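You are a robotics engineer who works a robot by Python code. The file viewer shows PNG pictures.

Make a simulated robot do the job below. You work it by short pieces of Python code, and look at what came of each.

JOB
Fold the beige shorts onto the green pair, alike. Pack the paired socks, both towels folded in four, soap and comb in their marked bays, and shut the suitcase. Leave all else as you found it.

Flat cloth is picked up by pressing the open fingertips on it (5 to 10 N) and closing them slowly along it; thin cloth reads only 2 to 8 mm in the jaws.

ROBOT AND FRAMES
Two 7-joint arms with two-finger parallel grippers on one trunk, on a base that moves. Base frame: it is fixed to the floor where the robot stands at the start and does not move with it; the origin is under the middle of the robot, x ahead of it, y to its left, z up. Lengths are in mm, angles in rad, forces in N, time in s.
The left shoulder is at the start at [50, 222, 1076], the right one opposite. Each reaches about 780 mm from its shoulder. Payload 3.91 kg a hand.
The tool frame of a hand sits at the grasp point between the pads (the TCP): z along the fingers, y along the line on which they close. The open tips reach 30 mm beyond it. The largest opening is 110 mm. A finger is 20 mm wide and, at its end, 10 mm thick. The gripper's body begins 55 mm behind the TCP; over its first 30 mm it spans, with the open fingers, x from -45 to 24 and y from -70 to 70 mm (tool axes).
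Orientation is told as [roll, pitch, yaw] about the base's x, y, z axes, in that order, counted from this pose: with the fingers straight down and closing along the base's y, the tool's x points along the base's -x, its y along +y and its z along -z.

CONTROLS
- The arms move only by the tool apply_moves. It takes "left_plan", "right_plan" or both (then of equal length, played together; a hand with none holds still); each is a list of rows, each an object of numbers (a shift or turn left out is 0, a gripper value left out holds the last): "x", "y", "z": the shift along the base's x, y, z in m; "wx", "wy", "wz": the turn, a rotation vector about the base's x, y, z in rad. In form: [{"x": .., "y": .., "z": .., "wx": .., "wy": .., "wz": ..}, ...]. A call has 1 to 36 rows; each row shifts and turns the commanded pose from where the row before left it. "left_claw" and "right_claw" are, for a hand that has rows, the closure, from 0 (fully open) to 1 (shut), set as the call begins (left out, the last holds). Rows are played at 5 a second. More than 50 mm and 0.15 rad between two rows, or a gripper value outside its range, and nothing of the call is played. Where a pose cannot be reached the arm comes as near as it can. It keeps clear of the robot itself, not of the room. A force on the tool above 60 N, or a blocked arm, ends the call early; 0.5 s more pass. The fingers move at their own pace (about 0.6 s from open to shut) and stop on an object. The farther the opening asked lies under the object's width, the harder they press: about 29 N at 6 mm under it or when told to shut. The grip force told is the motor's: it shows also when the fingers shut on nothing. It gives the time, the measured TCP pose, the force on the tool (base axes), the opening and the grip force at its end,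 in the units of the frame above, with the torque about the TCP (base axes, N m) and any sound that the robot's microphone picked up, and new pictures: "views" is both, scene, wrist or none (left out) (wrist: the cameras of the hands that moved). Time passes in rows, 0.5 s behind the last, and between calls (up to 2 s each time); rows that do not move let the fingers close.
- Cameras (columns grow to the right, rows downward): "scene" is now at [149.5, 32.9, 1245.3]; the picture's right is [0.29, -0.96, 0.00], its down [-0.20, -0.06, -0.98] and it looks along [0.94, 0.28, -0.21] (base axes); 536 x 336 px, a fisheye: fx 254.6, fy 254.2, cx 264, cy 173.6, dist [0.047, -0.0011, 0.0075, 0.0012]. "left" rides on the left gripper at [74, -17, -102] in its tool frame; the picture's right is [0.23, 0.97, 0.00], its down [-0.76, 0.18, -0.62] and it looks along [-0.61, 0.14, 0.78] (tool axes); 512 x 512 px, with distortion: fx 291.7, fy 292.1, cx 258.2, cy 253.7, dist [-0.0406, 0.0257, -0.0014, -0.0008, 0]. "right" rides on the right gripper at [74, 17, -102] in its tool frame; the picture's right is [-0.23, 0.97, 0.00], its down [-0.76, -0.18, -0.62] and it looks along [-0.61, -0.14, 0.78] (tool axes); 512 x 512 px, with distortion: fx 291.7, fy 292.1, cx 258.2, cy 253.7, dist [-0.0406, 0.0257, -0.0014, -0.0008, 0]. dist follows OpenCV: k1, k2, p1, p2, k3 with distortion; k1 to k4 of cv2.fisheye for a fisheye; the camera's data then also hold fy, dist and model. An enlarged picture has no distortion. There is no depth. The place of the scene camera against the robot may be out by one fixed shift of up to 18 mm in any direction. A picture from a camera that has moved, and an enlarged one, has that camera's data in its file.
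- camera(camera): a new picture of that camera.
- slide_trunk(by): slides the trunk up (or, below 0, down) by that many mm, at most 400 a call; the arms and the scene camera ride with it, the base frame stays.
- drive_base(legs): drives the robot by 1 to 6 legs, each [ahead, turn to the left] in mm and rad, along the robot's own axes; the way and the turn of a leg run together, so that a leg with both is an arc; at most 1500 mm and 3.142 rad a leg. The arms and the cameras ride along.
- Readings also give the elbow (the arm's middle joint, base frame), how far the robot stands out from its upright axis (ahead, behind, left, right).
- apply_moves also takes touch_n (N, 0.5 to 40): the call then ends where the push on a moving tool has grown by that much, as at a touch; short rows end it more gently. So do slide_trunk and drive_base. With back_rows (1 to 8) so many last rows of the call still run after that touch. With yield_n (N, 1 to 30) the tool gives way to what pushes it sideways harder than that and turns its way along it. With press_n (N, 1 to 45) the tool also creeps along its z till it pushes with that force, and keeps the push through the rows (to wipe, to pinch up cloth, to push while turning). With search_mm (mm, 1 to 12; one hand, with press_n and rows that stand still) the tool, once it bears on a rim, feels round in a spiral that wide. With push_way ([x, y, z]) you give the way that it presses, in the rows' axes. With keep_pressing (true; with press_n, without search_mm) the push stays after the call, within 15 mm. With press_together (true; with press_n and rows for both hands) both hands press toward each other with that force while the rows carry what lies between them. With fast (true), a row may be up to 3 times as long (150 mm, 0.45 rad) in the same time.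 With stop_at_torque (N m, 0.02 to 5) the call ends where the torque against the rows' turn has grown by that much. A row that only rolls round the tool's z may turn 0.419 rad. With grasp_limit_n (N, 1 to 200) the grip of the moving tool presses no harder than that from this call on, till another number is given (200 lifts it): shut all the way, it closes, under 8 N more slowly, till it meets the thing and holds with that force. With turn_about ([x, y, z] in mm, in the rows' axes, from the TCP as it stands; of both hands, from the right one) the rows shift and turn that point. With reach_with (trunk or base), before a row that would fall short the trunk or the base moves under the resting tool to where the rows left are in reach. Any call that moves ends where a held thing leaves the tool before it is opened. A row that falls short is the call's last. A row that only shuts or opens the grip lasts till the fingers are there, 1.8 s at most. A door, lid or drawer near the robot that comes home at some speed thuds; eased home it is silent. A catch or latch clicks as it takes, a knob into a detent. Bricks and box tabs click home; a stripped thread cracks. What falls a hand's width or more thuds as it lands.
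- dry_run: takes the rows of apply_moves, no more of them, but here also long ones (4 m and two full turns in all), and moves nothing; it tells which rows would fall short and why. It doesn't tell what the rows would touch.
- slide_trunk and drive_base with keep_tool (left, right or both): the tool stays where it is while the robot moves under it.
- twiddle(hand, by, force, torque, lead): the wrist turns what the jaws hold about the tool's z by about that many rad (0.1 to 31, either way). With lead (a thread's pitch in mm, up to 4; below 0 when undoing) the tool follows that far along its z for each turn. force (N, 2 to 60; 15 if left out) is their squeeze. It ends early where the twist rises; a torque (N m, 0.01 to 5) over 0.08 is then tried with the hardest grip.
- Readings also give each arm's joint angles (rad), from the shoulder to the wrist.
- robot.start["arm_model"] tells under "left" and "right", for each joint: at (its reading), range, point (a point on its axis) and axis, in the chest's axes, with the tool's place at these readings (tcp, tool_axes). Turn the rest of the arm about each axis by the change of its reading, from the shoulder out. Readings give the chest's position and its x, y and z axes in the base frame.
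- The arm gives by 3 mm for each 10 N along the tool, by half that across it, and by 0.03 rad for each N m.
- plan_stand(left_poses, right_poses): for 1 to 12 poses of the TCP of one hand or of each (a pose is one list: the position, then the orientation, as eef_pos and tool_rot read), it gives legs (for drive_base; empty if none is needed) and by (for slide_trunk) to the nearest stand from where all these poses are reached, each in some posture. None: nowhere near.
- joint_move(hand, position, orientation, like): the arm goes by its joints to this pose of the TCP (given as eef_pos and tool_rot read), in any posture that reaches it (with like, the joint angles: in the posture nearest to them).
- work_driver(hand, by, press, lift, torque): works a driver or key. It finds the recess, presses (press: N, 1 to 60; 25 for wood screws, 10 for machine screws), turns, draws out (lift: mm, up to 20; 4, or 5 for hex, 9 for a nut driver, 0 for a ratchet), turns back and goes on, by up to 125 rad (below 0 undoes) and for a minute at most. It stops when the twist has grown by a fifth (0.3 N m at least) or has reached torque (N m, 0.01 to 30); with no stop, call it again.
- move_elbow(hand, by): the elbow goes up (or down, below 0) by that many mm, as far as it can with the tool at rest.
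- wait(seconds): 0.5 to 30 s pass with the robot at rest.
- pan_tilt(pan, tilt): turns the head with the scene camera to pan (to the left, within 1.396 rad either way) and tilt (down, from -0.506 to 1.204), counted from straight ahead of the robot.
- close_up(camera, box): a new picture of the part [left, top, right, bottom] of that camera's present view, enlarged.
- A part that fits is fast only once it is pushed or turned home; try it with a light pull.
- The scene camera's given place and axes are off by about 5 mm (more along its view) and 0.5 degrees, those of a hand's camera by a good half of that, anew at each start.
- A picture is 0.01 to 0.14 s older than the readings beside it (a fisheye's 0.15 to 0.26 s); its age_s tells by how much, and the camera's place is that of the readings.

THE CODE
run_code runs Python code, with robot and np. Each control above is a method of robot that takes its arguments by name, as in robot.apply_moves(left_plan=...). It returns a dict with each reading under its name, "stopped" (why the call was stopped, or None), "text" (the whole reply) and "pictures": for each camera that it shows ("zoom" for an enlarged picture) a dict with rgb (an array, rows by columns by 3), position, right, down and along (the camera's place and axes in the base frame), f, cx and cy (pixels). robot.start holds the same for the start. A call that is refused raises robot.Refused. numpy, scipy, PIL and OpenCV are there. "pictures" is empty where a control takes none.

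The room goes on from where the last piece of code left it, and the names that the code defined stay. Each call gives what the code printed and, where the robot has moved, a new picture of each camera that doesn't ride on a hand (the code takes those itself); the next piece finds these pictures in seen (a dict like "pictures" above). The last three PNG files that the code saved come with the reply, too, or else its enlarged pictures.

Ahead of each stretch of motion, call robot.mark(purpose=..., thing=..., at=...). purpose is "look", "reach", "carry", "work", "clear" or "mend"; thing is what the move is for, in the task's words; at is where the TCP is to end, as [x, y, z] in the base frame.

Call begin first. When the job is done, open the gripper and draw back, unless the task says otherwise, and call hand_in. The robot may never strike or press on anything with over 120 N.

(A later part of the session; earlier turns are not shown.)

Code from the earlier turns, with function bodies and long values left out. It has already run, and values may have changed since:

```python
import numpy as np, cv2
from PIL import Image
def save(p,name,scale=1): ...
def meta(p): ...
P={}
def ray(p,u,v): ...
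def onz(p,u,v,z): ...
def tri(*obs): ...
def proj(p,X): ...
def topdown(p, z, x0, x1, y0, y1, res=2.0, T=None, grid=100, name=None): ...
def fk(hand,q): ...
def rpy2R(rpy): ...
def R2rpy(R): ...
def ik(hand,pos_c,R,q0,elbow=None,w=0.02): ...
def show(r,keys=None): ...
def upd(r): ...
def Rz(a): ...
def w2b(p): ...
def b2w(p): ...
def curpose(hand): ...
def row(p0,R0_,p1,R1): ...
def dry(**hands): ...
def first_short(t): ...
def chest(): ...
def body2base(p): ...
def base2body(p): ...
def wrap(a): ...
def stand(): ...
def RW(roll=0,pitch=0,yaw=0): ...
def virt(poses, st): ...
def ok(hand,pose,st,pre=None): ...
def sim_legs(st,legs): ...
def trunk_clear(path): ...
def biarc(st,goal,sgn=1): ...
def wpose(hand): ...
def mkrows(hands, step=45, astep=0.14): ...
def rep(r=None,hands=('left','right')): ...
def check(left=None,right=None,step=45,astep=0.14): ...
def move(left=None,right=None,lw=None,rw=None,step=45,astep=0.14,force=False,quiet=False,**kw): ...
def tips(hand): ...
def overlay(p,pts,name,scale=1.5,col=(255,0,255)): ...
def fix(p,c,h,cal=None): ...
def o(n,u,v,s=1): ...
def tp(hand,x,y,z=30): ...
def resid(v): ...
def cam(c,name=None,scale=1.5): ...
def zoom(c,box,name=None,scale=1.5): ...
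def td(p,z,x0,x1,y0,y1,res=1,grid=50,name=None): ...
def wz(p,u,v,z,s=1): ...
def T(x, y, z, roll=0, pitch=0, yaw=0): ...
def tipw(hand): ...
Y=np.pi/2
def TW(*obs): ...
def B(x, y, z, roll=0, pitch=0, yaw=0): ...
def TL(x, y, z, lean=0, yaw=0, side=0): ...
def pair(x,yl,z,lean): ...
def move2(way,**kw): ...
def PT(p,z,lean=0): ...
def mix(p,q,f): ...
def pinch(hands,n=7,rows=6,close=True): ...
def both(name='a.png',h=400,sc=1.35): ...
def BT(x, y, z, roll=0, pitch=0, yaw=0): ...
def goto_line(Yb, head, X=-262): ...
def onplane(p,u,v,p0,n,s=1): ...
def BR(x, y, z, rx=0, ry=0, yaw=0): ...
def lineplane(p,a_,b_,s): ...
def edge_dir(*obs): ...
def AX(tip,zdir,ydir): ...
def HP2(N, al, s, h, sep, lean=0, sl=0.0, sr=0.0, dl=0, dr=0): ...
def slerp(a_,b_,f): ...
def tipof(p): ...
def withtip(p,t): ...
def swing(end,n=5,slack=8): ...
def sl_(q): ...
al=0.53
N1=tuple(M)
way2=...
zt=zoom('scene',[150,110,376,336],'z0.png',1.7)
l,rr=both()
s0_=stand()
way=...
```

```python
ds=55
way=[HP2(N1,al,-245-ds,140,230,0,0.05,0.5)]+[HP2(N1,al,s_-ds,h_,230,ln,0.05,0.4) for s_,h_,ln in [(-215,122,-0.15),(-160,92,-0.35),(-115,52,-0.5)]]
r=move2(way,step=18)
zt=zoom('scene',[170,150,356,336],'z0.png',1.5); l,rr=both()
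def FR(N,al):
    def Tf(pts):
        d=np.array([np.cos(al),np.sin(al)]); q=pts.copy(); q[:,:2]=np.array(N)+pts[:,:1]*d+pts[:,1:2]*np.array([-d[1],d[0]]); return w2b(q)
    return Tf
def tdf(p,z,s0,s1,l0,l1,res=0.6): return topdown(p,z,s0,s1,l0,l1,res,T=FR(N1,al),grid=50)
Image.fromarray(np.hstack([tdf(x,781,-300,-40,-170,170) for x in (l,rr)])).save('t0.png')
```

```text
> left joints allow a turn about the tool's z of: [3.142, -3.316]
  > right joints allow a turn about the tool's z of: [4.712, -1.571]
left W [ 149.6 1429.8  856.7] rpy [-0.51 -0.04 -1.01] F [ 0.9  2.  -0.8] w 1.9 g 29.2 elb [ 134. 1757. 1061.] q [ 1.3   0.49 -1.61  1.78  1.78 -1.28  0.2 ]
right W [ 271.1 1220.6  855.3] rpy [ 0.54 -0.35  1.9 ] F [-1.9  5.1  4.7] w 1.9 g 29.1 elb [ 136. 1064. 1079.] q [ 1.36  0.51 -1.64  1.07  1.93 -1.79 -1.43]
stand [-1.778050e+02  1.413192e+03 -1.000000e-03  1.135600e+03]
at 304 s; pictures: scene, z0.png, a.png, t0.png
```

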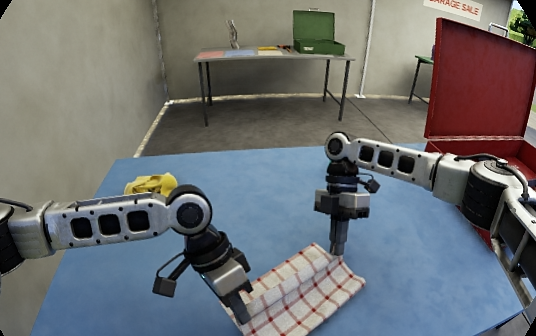

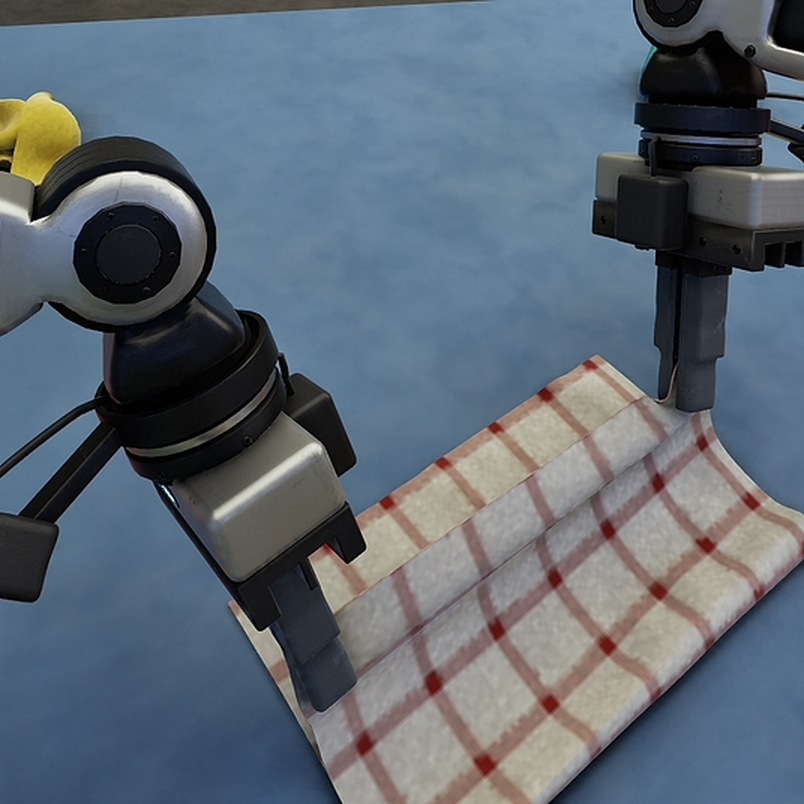

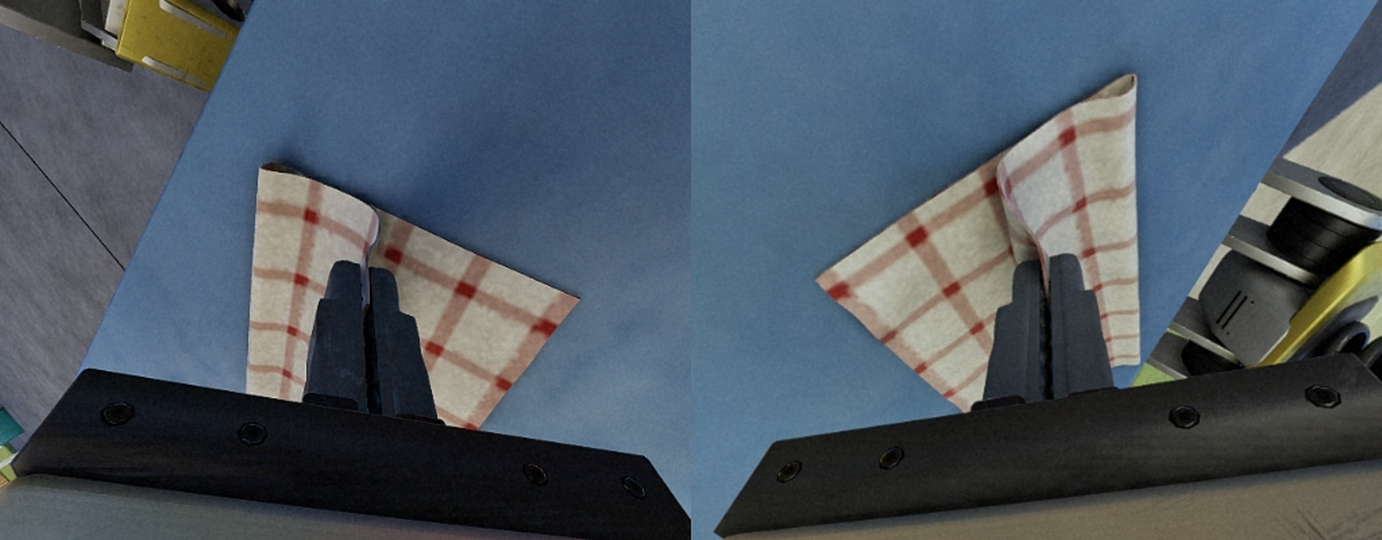

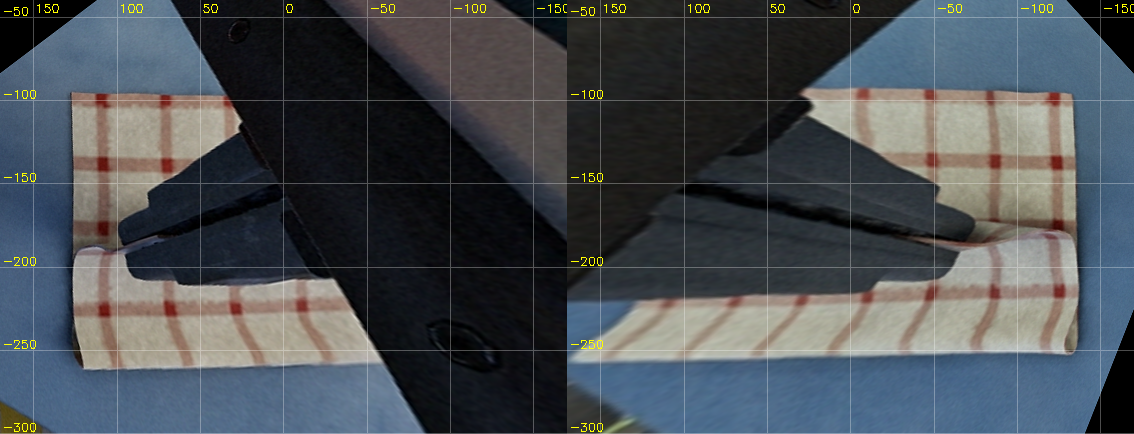

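```python
way=[HP2(N1,al,s_,h_,230,ln,0.05,0.35) for s_,h_,ln in [(-140,28,-0.55),(-122,13,-0.55)]]
r=move2(way,step=12,quiet=True)
l0,r0=both('b.png')
r=move2([HP2(N1,al,-120,17,230,-0.55,0.05,0.35)],lw=22,rw=22,step=1.5,quiet=True)
robot.mark(purpose='clear',thing='checked towel',at=w2b([330,1250,900]).tolist())
r=move2([HP2(N1,al,-100,14,232,-0.4,0.05,0.3),HP2(N1,al,-80,16,236,-0.25,0.05,0.25),HP2(N1,al,-75,110,330,0,0.1,0.2)],step=[10,10,35])
zt=zoom('scene',[170,150,356,336],'z0.png',1.5); l,rr=both()
Image.fromarray(np.hstack([tdf(x,783,-300,-40,-170,170) for x in (l,rr,zt)])).save('t0.png')
```

```text
> left joints allow a turn about the tool's z of: [3.316, -2.618]
  > right joints allow a turn about the tool's z of: [4.538, -1.396]
left W [ 194.1 1515.7  918.7] rpy [-0.   -0.1  -1.03] F [0.1 2.6 0.1] w 22.0 g 0.0 elb [ 114. 1811. 1131.] q [ 1.56  0.7  -1.66  2.09  1.48 -1.4   0.36]
right W [ 364.3 1222.2  918.6] rpy [ 0.  -0.2  2.1] F [-0.2  3.6  2.6] w 22.0 g 0.1 elb [ 133. 1047. 1127.] q [ 1.54  0.57 -1.63  1.16  1.78 -1.48 -1.53]
stand [-1.774710e+02  1.413329e+03 -1.000000e-03  1.135800e+03]
at 308 s; pictures: scene, z0.png, a.png, t0.png
```

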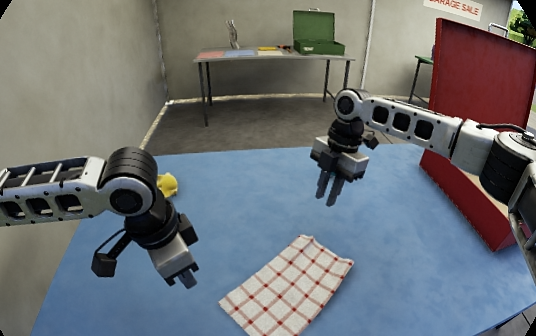

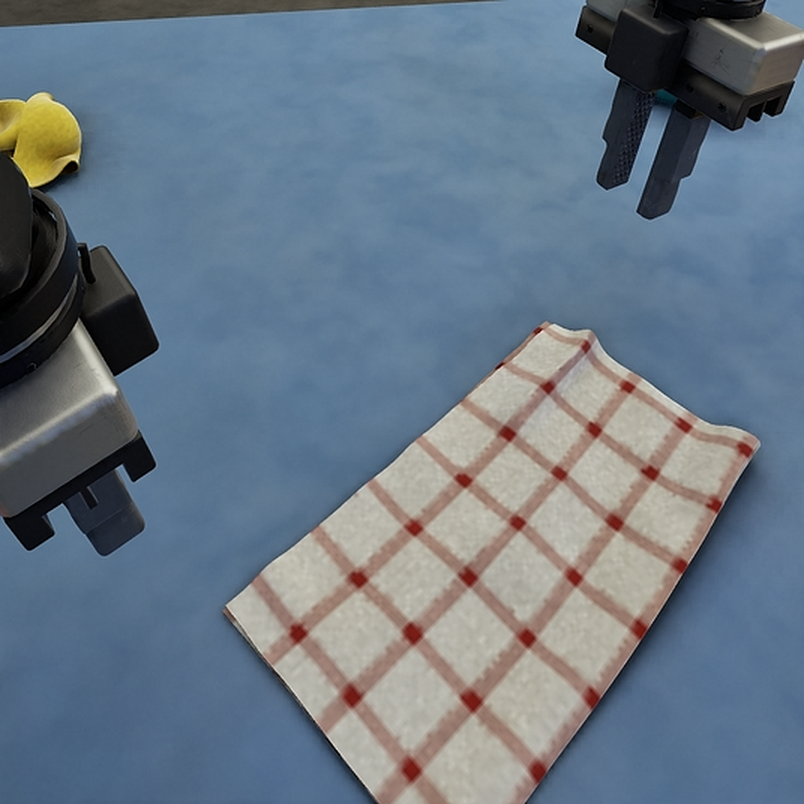

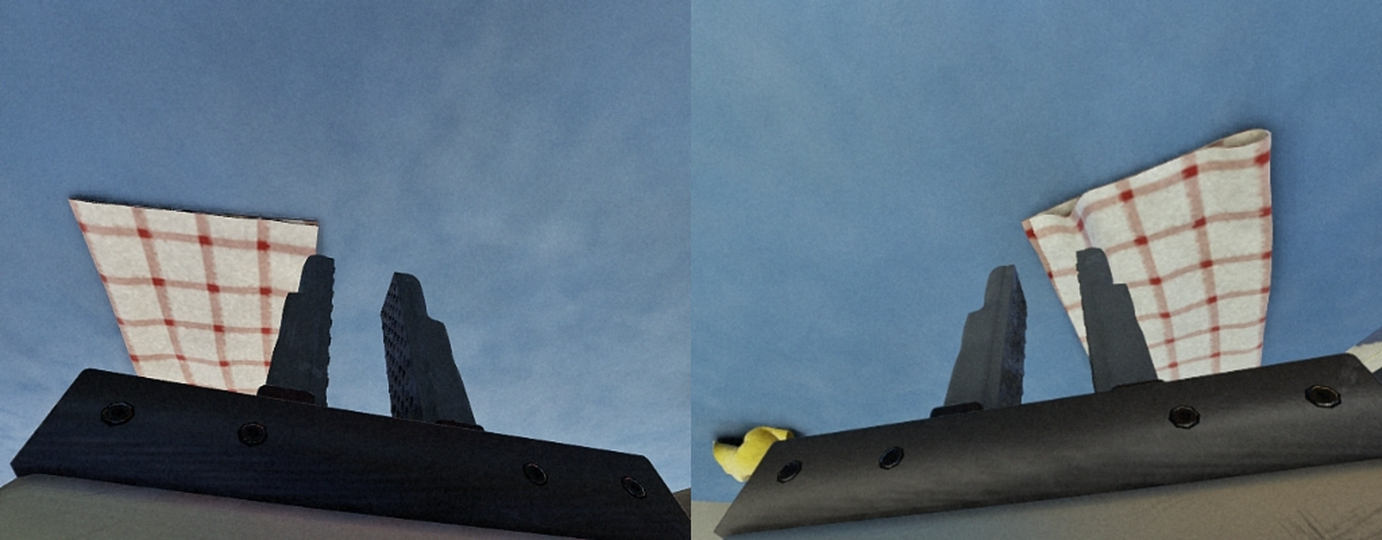

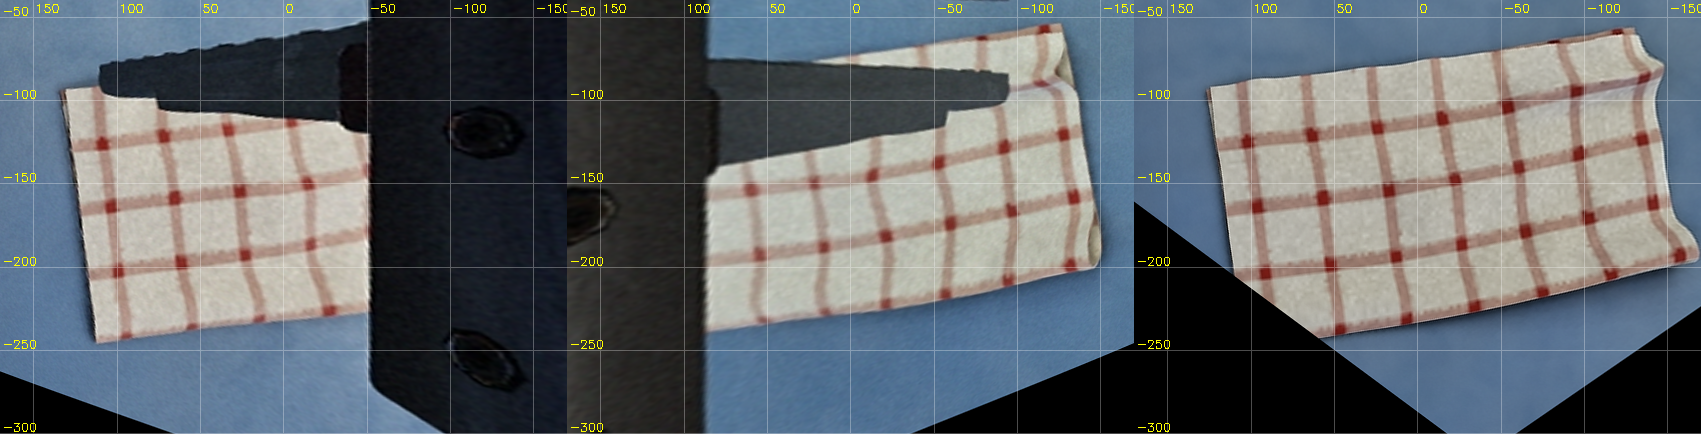

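```python
d_=np.array([np.cos(al),np.sin(al)]); l_=np.array([-d_[1],d_[0]])
N2=tuple(np.array(N1)-149.5*d_-8*l_); a2=al+0.16-Y; print(N2,a2)
robot.mark(purpose='reach',thing='checked towel, its middle line',at=w2b([N2[0],N2[1],812]).tolist())
cur=(wpose('left'),wpose('right'))
way=[HP2(N2,a2+0.8,0,110,290,0,0.2,0.2),HP2(N2,a2,0,70,150,0,0.25,0.25),HP2(N2,a2,0,30,112,0,0.25,0.25)]
print(check([w_[0] for w_ in way]+[HP2(N2,a2,0,5,112,0,0.25,0.25)[0]],[w_[1] for w_ in way]+[HP2(N2,a2,0,5,112,0,0.25,0.25)[1]]))
r=move2(way,lw=52,rw=52,step=35)
l,rr=both()
Image.fromarray(np.hstack([topdown(x,783,-150,150,-110,110,0.5,T=FR(N2,a2),grid=50) for x in (l,rr)])).save('t0.png')
```

```text
(np.float64(217.85460968768194), np.float64(1326.3203089257574)) -0.8807963267948965
every row is in reach
  > left joints allow a turn about the tool's z of: [1.571, -4.363]
  > right joints allow a turn about the tool's z of: [2.967, -4.189]
left W [ 266.5 1367.4  838.5] rpy [-0.   -0.25 -2.45] F [0.8 6.4 0.1] w 51.8 g 0.1 elb [ 164. 1645. 1072.] q [ 1.36  0.1  -1.65  1.2   1.66 -1.36 -1.37]
right W [ 168.9 1286.   838.1] rpy [ 0.01 -0.25  0.69] F [-0.2  0.2  1. ] w 51.8 g 0.1 elb [  76.  979. 1085.] q [ 1.35  0.85 -1.78  2.24  1.04 -1.19  0.79]
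stand [-1.776670e+02  1.413368e+03 -1.000000e-03  1.135500e+03]
at 311 s; pictures: scene, a.png, t0.png
```

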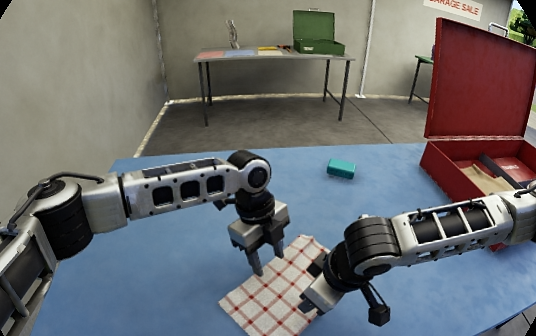

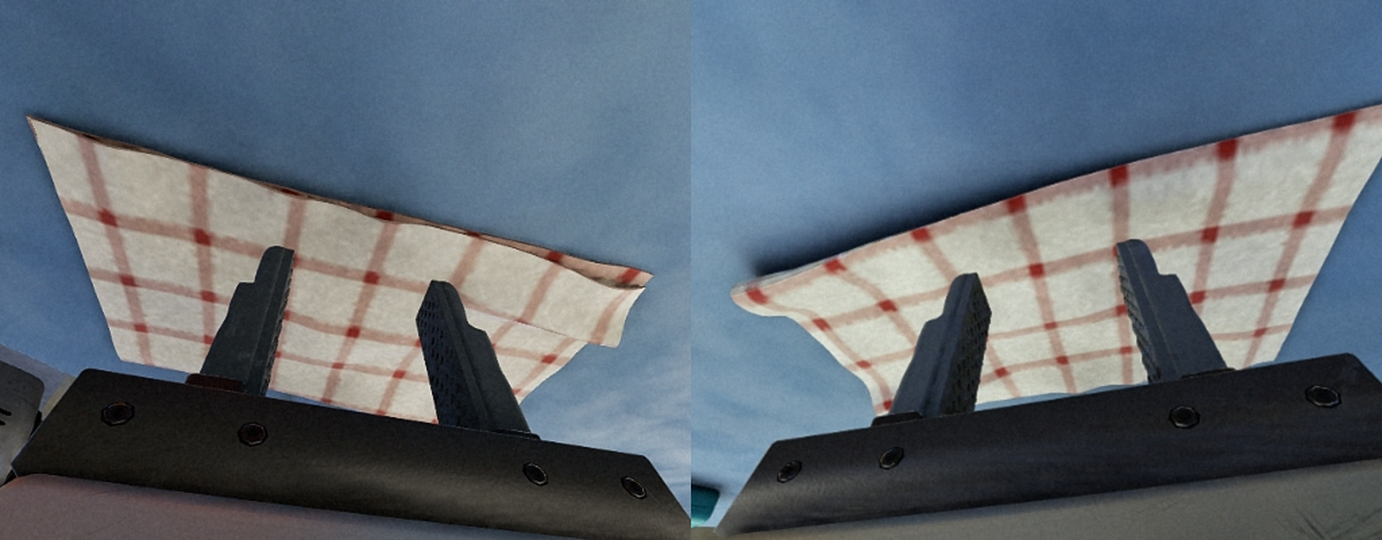

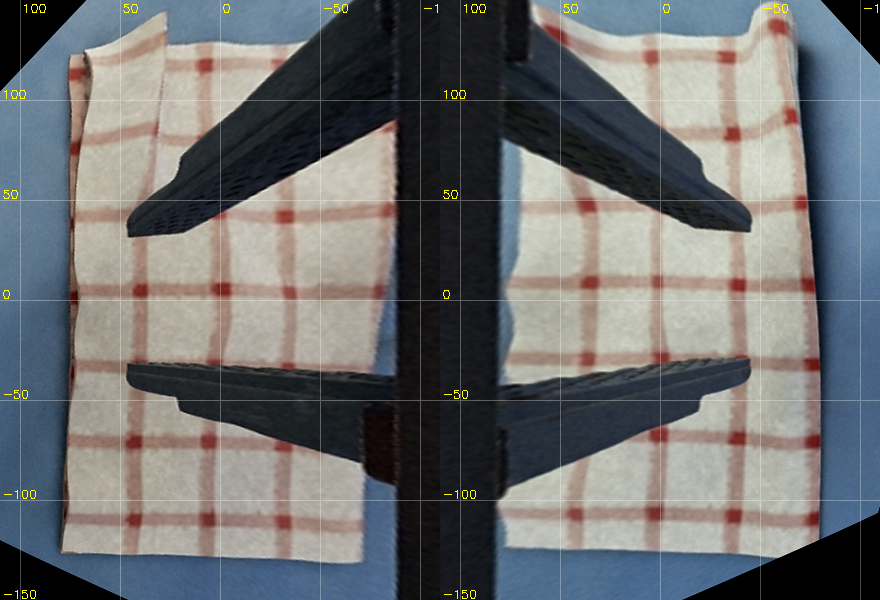

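```python
N2=tuple(np.array(N2)-1.5*np.array([-np.sin(a2),np.cos(a2)]))
r=move2([HP2(N2,a2,0,10,106,0,0.25,0.25)],step=20,quiet=True)
pinch(['left','right'],n=7)
l,rr=both()
```

```text
pressed {'left': ([257.6, 1358.2, 5.8], 1.6, 8.3), 'right': ([175.9, 1291.9, 5.2], 3.1, 7.6)}
  > left joints allow a turn about the tool's z of: [1.571, -4.363]
  > right joints allow a turn about the tool's z of: [3.316, -4.189]
left W [ 263.1 1362.9  813.9] rpy [ 0.   -0.25 -2.46] F [0.2 7.3 6.6] w 10.5 g 27.6 elb [ 161. 1639. 1058.] q [ 1.31  0.08 -1.66  1.18  1.62 -1.32 -1.39]
right W [ 169.8 1288.1  813.2] rpy [-0.   -0.26  0.69] F [1.  1.1 8.9] w 8.4 g 18.6 elb [  77.  984. 1071.] q [ 1.29  0.83 -1.8   2.19  0.96 -1.15  0.8 ]
stand [-1.783730e+02  1.413409e+03 -1.000000e-03  1.135500e+03]
at 316 s; pictures: scene, a.png
```

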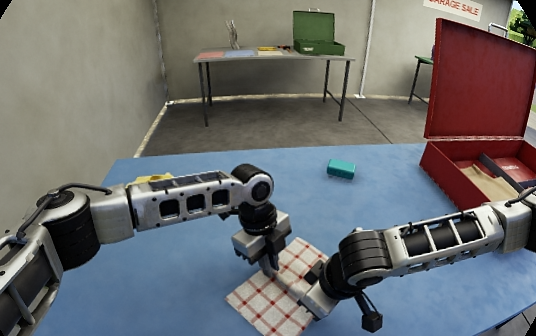

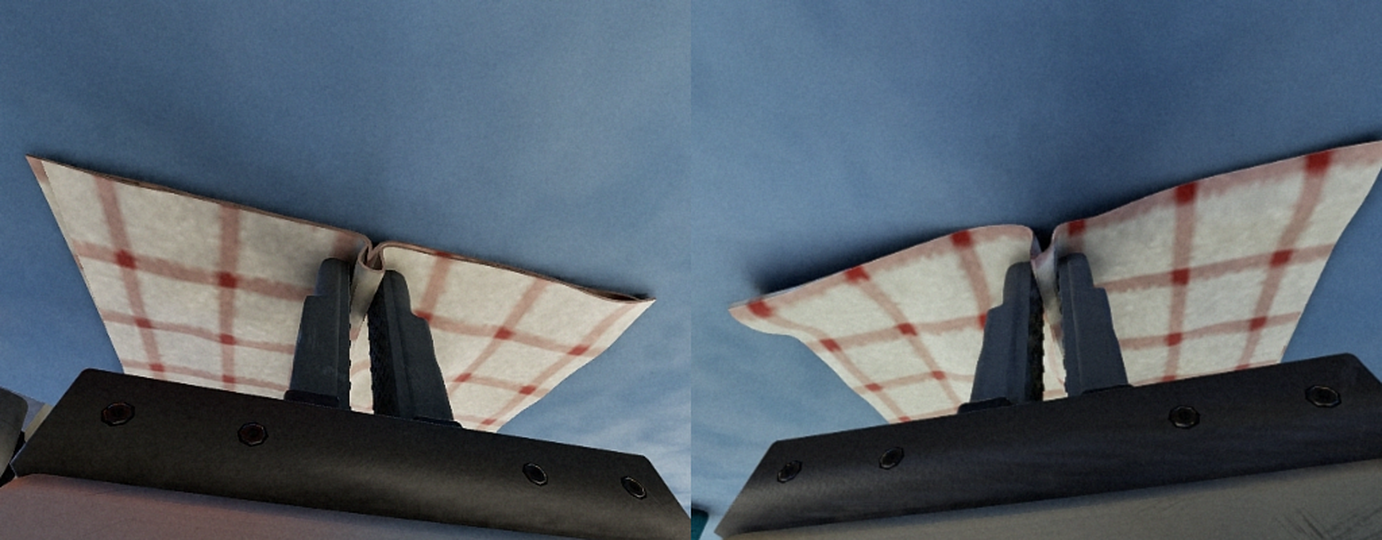

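```python
robot.mark(purpose='carry',thing='checked towel, folded in four, to the TOWELS bay',at=w2b([460,215,840]).tolist())
way=[HP2(N2,a2,0,70,106,0,0.25,0.25),HP2(N2,a2,0,150,106,0,0.25,0.25),HP2((250,1350),-0.4,0,210,106,0.1,0.25,0.25),HP2((270,1360),0,0,255,106,0.2,0.25,0.25)]
r=move2(way,step=25)
l,rr=both(); zt=zoom('scene',[190,70,400,280],'z0.png',1.5)
NB=(0,268)
def bayway(z0=0):
    return [HP2(NB,0,s_,h_+z0,106,ln,0.25,0.25) for s_,h_,ln in [(400,255,0.5),(545,175,0.75),(550,118,0.75),(520,92,0.7),(480,55,0.6),(458,28,0.5)]]
for st in [(-175,340,0,1135),(-175,300,0,1135),(-175,340,0,1080)]:
    w_=bayway(); print(st,dry(left=virt([x[0] for x in w_],st),right=virt([x[1] for x in w_],st))[:330])
```

```text
> left joints allow a turn about the tool's z of: [2.618, -3.316]
  > right joints allow a turn about the tool's z of: [3.491, -2.443]
left W [ 263.7 1420.1 1059.8] rpy [ 0.21 -0.25 -1.62] F [0.8 4.  0.2] w 10.5 g 27.3 elb [ 146. 1740. 1191.] q [ 1.76  0.43 -1.46  1.75  1.65 -1.44 -0.25]
right W [ 264.6 1299.3 1060. ] rpy [-0.21 -0.24  1.62] F [0.2 4.1 1.6] w 3.1 g 3.4 elb [ 100. 1003. 1175.] q [ 1.73  0.74 -1.41  1.89  1.68 -1.49 -0.43]
stand [-1.776670e+02  1.413368e+03 -1.000000e-03  1.135300e+03]
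(-175, 340, 0, 1135) every row is in reach
(-175, 300, 0, 1135) every row is in reach
(-175, 340, 0, 1080) every row is in reach
at 321 s; pictures: scene, a.png, z0.png
```

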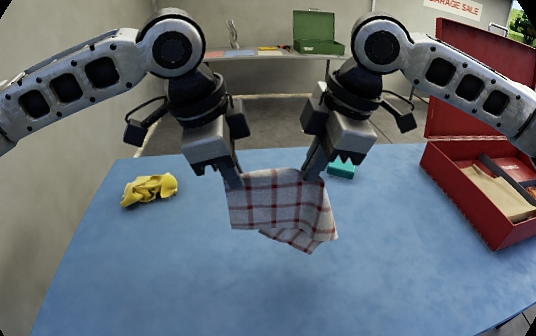

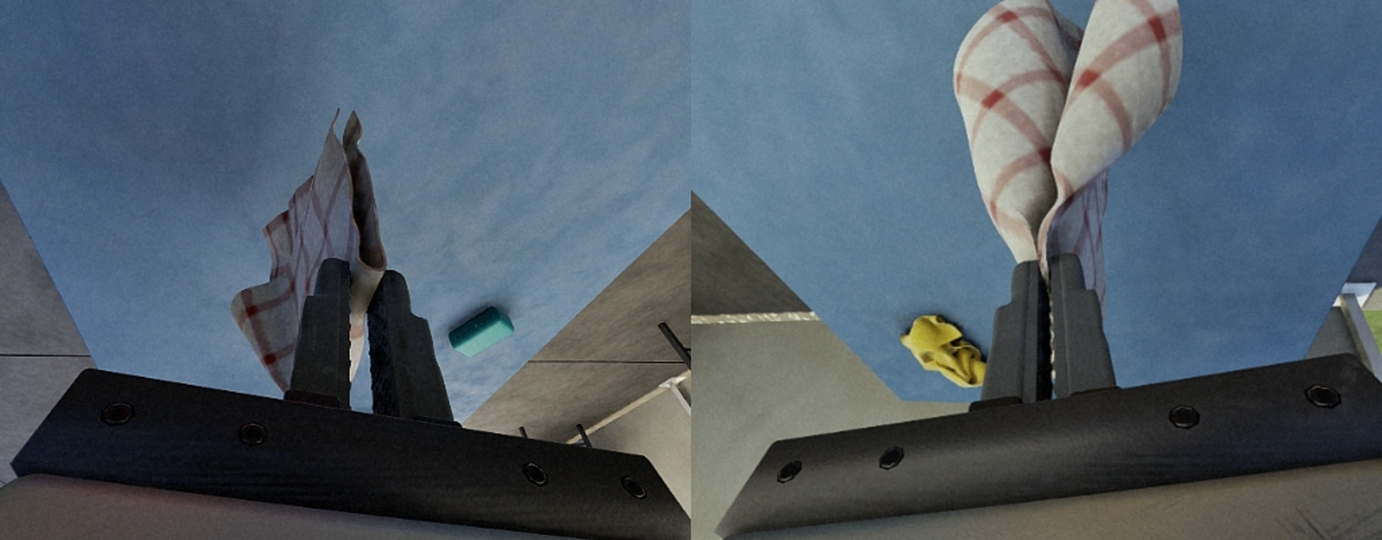

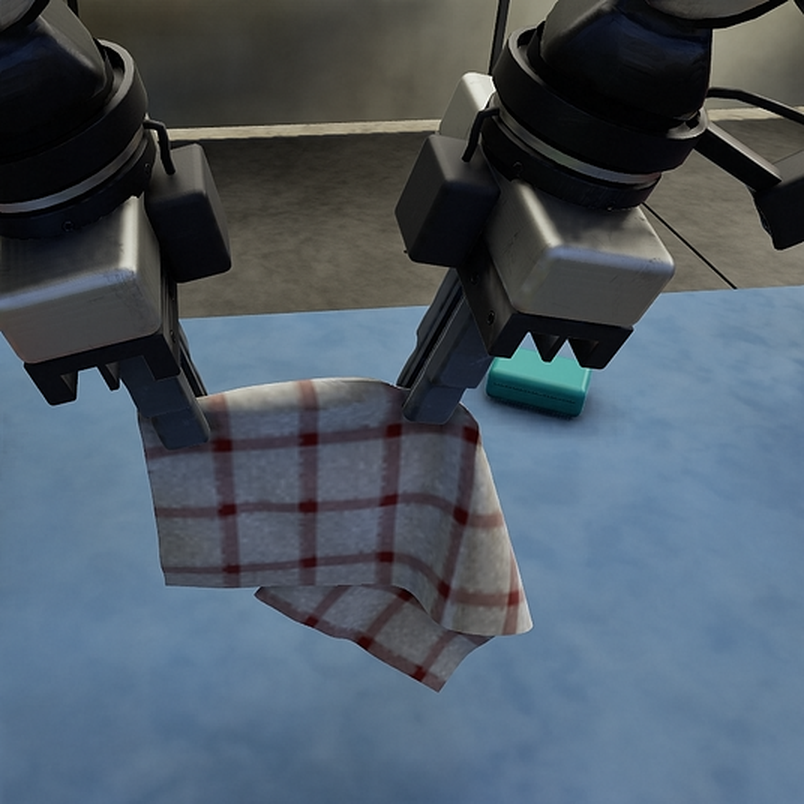

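```python
robot.mark(purpose='mend',thing='checked towel, whose inner layer slipped out',at=w2b([270,1200,980]).tolist())
r=move2([HP2((270,1360),0,0,350,106,0.1,0.1,0.25)],step=25,quiet=True)
r=move(None,[HP2((270,1360),0,0,356,112,0.1,0.1,0.25)[1]],rw=40,step=2,quiet=True)
r=move(None,[TL(270,1240,390,0.1,Y,0.3),TL(250,1130,250,0.1,Y,0.7)],step=35); rep(None,['left'])
zt=zoom('scene',[130,50,380,300],'z0.png',1.7); l,rr=both()
```

```text
> right joints allow a turn about the tool's z of: [4.189, -1.92]
right W [ 247.1 1111.  1051.4] rpy [-0.1  -0.7   1.57] F [1.2 2.7 2.9] w 40.0 g 0.0 elb [ -42.  906. 1134.] q [ 1.48  1.34 -1.26  1.72  2.18 -1.41 -1.13]
stand [-1.776470e+02  1.413466e+03 -1.000000e-03  1.135800e+03]
left W [ 267.2 1416.9 1158.6] rpy [ 0.1  -0.1  -1.58] F [ 0.4  4.9 -1. ] w 10.5 g 26.6 elb [ 143. 1687. 1253.] q [ 1.97  0.24 -1.41  1.39  1.86 -1.76 -0.35]
stand [-1.776470e+02  1.413466e+03 -1.000000e-03  1.135800e+03]
at 326 s; pictures: scene, z0.png, a.png
```

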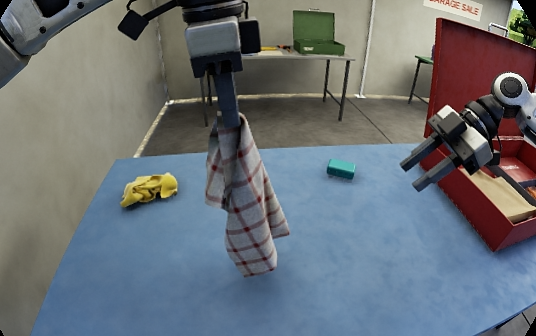

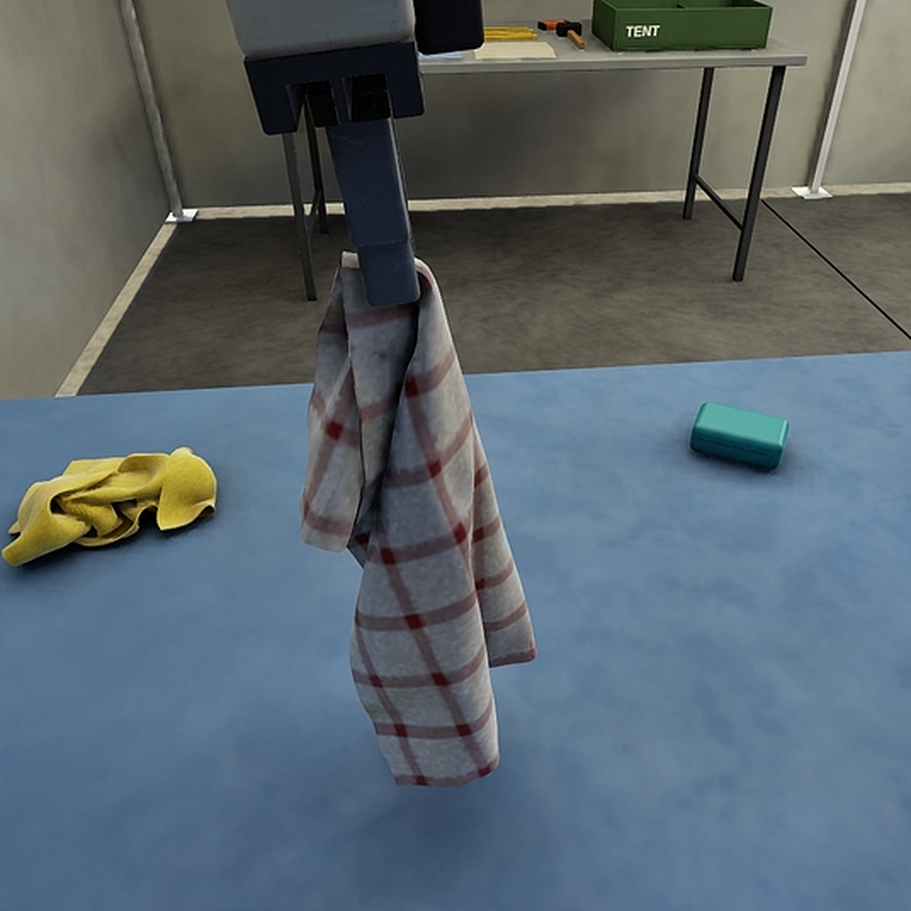

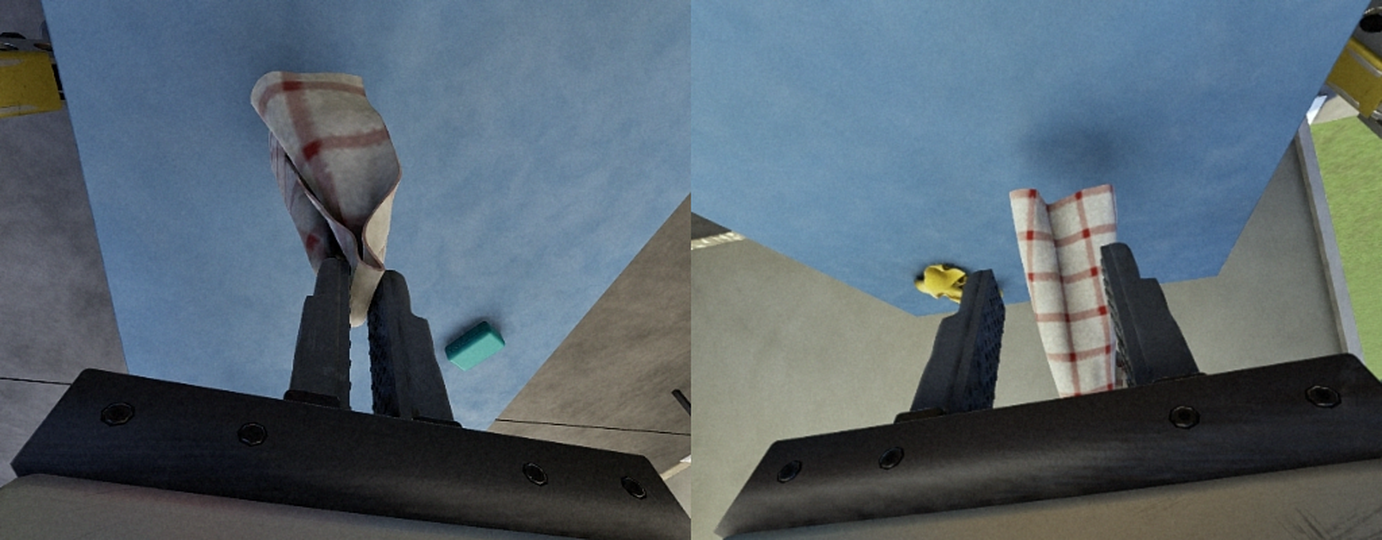

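```python
r=upd(robot.slide_trunk(by=100))
Lp=[TL(260,1420,455,0.1,-0.4,-0.15),TL(255,1410,460,0.1,0.8,-0.2)]
Rp=[TL(200,1150,260,0.2,Y-0.2,0.8),TL(130,1180,200,0.45,Y-0.4,0.8)]
print(check(Lp,Rp))
r=move(Lp,Rp,astep=0.12)
zt=zoom('scene',[160,70,410,320],'z0.png',1.7); l,rr=both()
```

```text
every row is in reach
  > left joints allow a turn about the tool's z of: [5.061, -1.396]
  > right joints allow a turn about the tool's z of: [4.712, -2.094]
left W [ 251.3 1415.1 1268.5] rpy [-0.21  0.07  0.81] F [-0.5 -2.5 -2.9] w 3.1 g 6.4 elb [ 117. 1710. 1391.] q [ 2.14  0.32 -1.6   1.49  2.07 -1.53  2.03]
right W [ 116.2 1160.7  998.9] rpy [ 0.   -0.89  0.98] F [3.7 1.5 2. ] w 40.0 g 0.2 elb [-174.  898. 1262.] q [ 1.02  1.81 -1.64  2.39  2.06 -0.31 -1.04]
stand [-1.775490e+02  1.413446e+03 -1.000000e-03  1.235900e+03]
at 336 s; pictures: scene, z0.png, a.png
```

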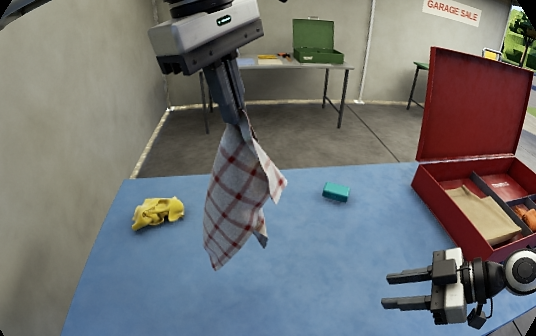

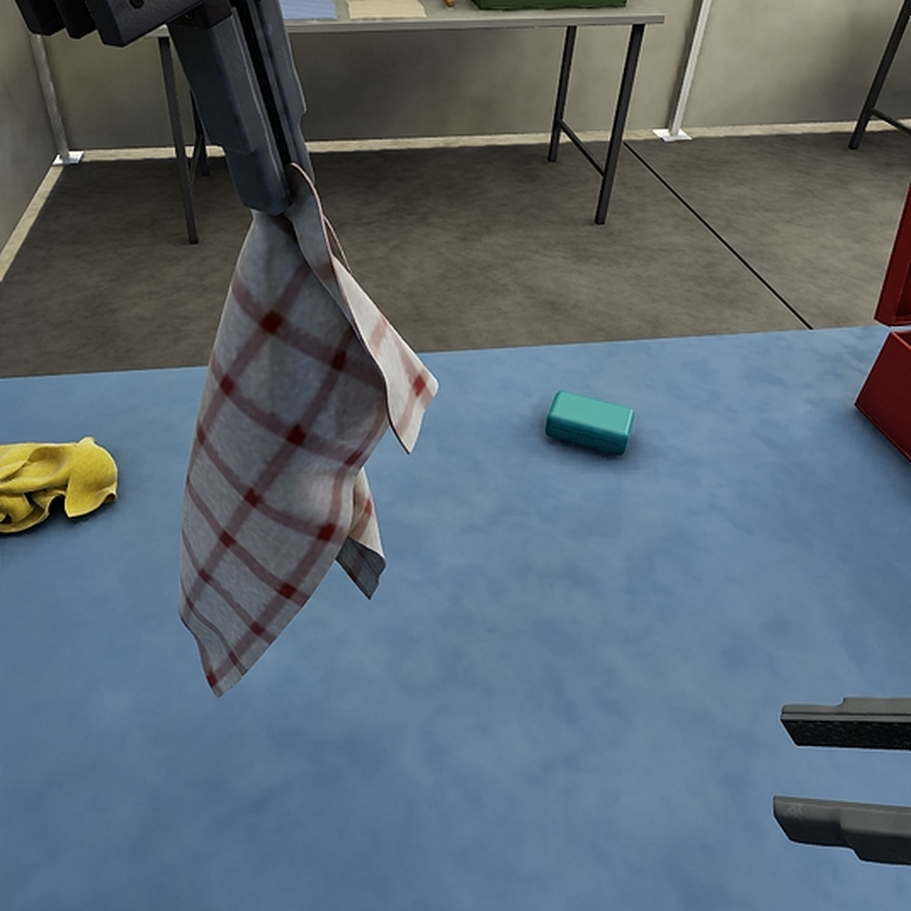

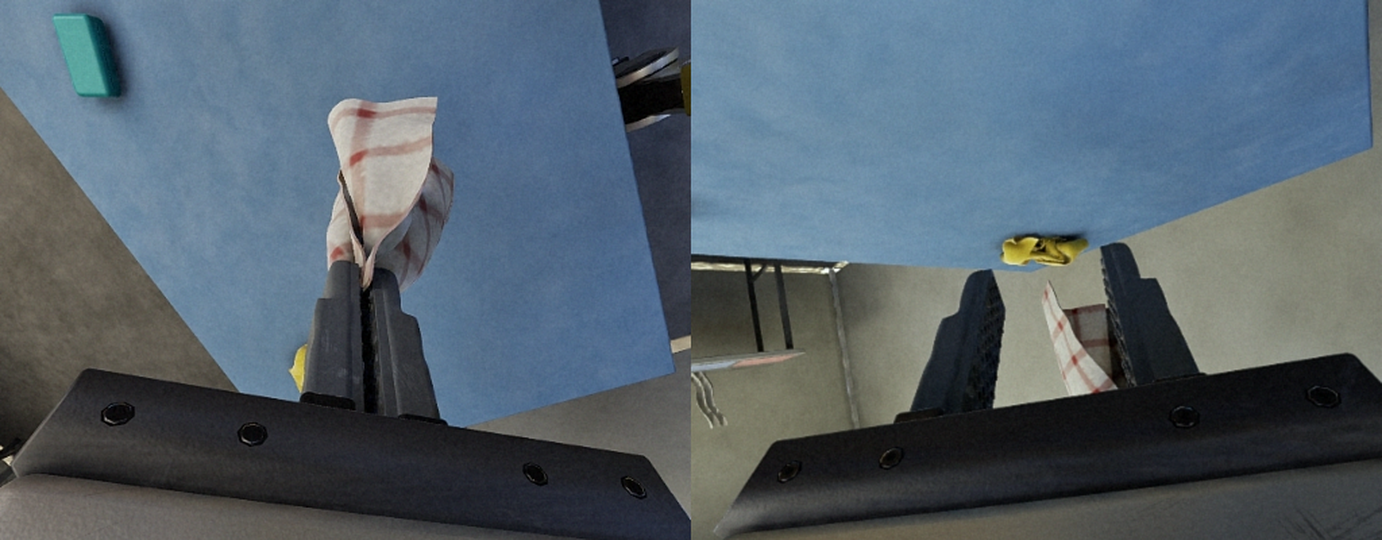

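```python
zk=zoom('scene',[235,130,315,210],'z0.png',1.5); zl=zoom('left',[215,50,355,190],'l.png',1.5)
print('corner',TW((zt,409,453,1.7),(l,437,97,1.35)))
print('cross',TW((zt,420,385,1.7),(l,363,113,1.35)))
print('cross2',TW((zt,382,323,1.7),(l,357,158,1.35)))
```

```text
corner (array([ 204.2, 1363.3, 1146.4]), [3.5, 3.5])
cross (array([ 238.5, 1352.4, 1154.5]), [2.6, 2.6])
cross2 (array([ 244.9, 1368.8, 1185. ]), [2.3, 2.3])
at 338 s; pictures: z0.png, l.png
```

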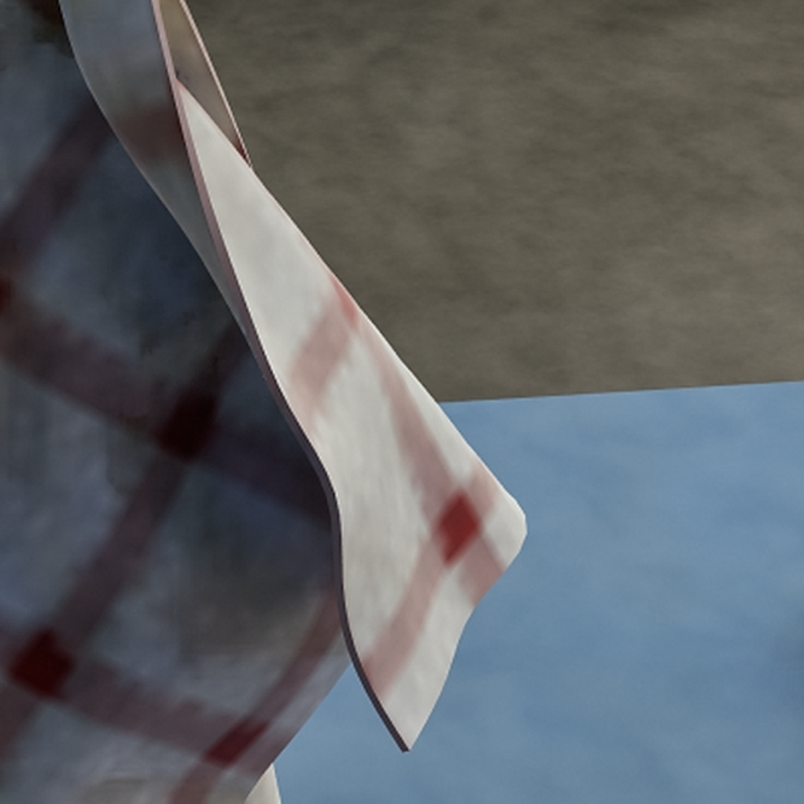

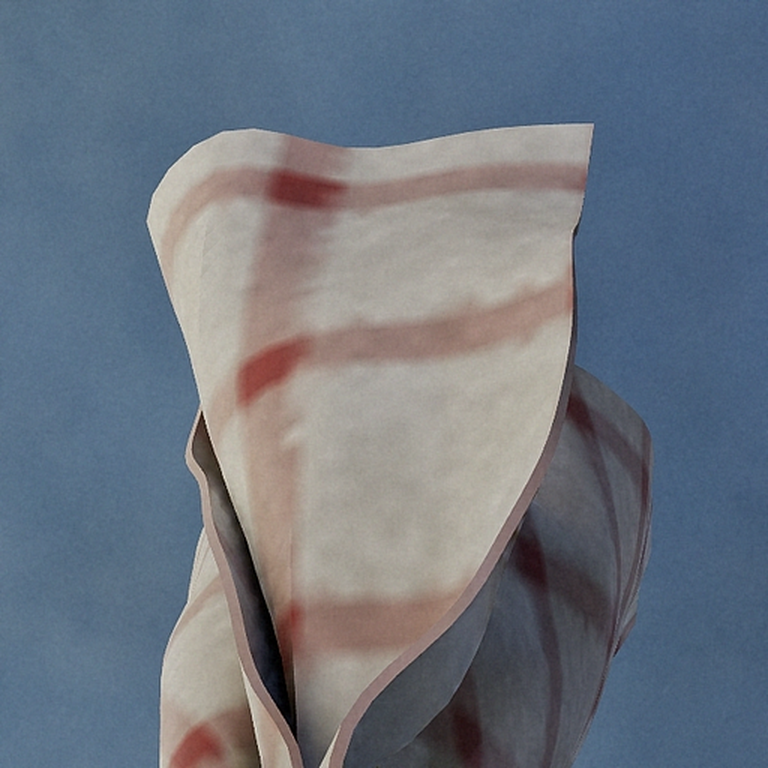

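```python
def rotv(pose,piv,a_):
    return (np.array(piv)+Rz(a_)@(pose[0]-np.array(piv)),Rz(a_)@pose[1])
piv=tipof(wpose('left')); dlt=1.05
P0=piv+Rz(dlt)@(np.array([204.2,1363.3,1146.4])-piv); e1=Rz(dlt)@np.array([0.92,-0.39,0.0]); e2=Rz(dlt)@np.array([0.1,0.45,0.89]); nn=np.cross(e1,e2); nn/=np.linalg.norm(nn)
G=P0+28*e1+11*e2
Lp=[rotv(wpose('left'),piv,dlt/2),rotv(wpose('left'),piv,dlt)]
Rp=[slerp(wpose('right'),AX(G-140*e1,e1,-nn),0.6),AX(G-110*e1,e1,-nn)]
print(P0,check(Lp+Lp[-1:],Rp+[AX(G,e1,-nn)]))
r=move(Lp,Rp,rw=32,step=35,astep=0.12)
zk=zoom('scene',[225,110,365,250],'z0.png',1.5); zl=zoom('left',[215,50,355,190],'l.png',1.5); zr=zoom('right',[140,90,380,330],'r.png',1.5)
```

```text
[ 269.08547673 1342.76682886 1146.4       ] right hand would fall short: row 2, 3, 4, 5, 6, 7, 8 (row 2: joint 4 at its end (1 is at the shoulder); short by 7.0 mm and 0.017 rad; another posture of the arm reaches the last pose; with reach_with the robot looks for a place from which the rows are in reach)
Traceback (most recent call last):
  File "code106", line 10, in <module>
    r=move(Lp,Rp,rw=32,step=35,astep=0.12)
  File "code25", line 39, in move
    raise RuntimeError('NOT MOVED: '+t)
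RuntimeError: NOT MOVED: right hand would fall short: row 3, 4, 5, 6, 7, 8, 9, 10 (row 3: joint 4 at its end (1 is at the shoulder); short by 19.0 mm and 0.087 rad; the last pose is in reach with the trunk moved by -250.0 mm; with reach_with the robot looks for a place from which the rows are in reach)
at 339 s; pictures: scene
```

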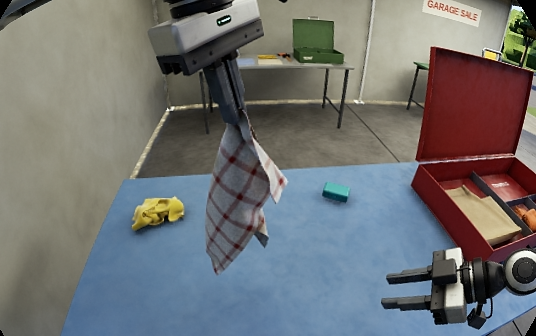

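```python
sh=np.array([85,45,-40.])
P0=P0+sh; G=G+sh
def shift(p,d): return (p[0]+d,p[1])
Lp=[shift(rotv(wpose('left'),piv,dlt/2),sh/2),shift(rotv(wpose('left'),piv,dlt),sh)]
Rp=[slerp(wpose('right'),AX(G-110*e1,e1,-nn),0.55),AX(G-85*e1,e1,-nn)]
Rp[0]=shift(Rp[0],np.array([25,15,0]))
print(P0,check(Lp+Lp[-1:],Rp+[AX(G,e1,-nn)]))
r=move(Lp,Rp,rw=32,step=35,astep=0.12)
zk=zoom('scene',[195,110,335,250],'z0.png',1.5); zl=zoom('left',[215,50,355,190],'l.png',1.5); zr=zoom('right',[140,90,380,330],'r.png',1.5)
```

```text
[ 354.08547673 1387.76682886 1106.4       ] every row is in reach
  > left joints allow a turn about the tool's z of: [5.934, -0.175]
  > right joints allow a turn about the tool's z of: [4.014, -4.887]
left W [ 332.3 1454.2 1228.7] rpy [-0.21  0.07  1.86] F [-0.9 -8.4 -1.6] w 3.1 g 6.9 elb [ 119. 1686. 1395.] q [ 2.17  0.24 -1.87  1.31  1.98 -1.47  2.86]
right W [ 281.5 1338.6 1116.5] rpy [-1.58 -1.1   2.23] F [1.2 2.3 0.7] w 31.9 g 0.1 elb [  22.  956. 1127.] q [ 0.92  0.97 -1.32  2.26 -0.48 -0.6   1.11]
stand [-1.778050e+02  1.413192e+03 -1.000000e-03  1.235200e+03]
at 342 s; pictures: scene, z0.png, l.png, r.png
```

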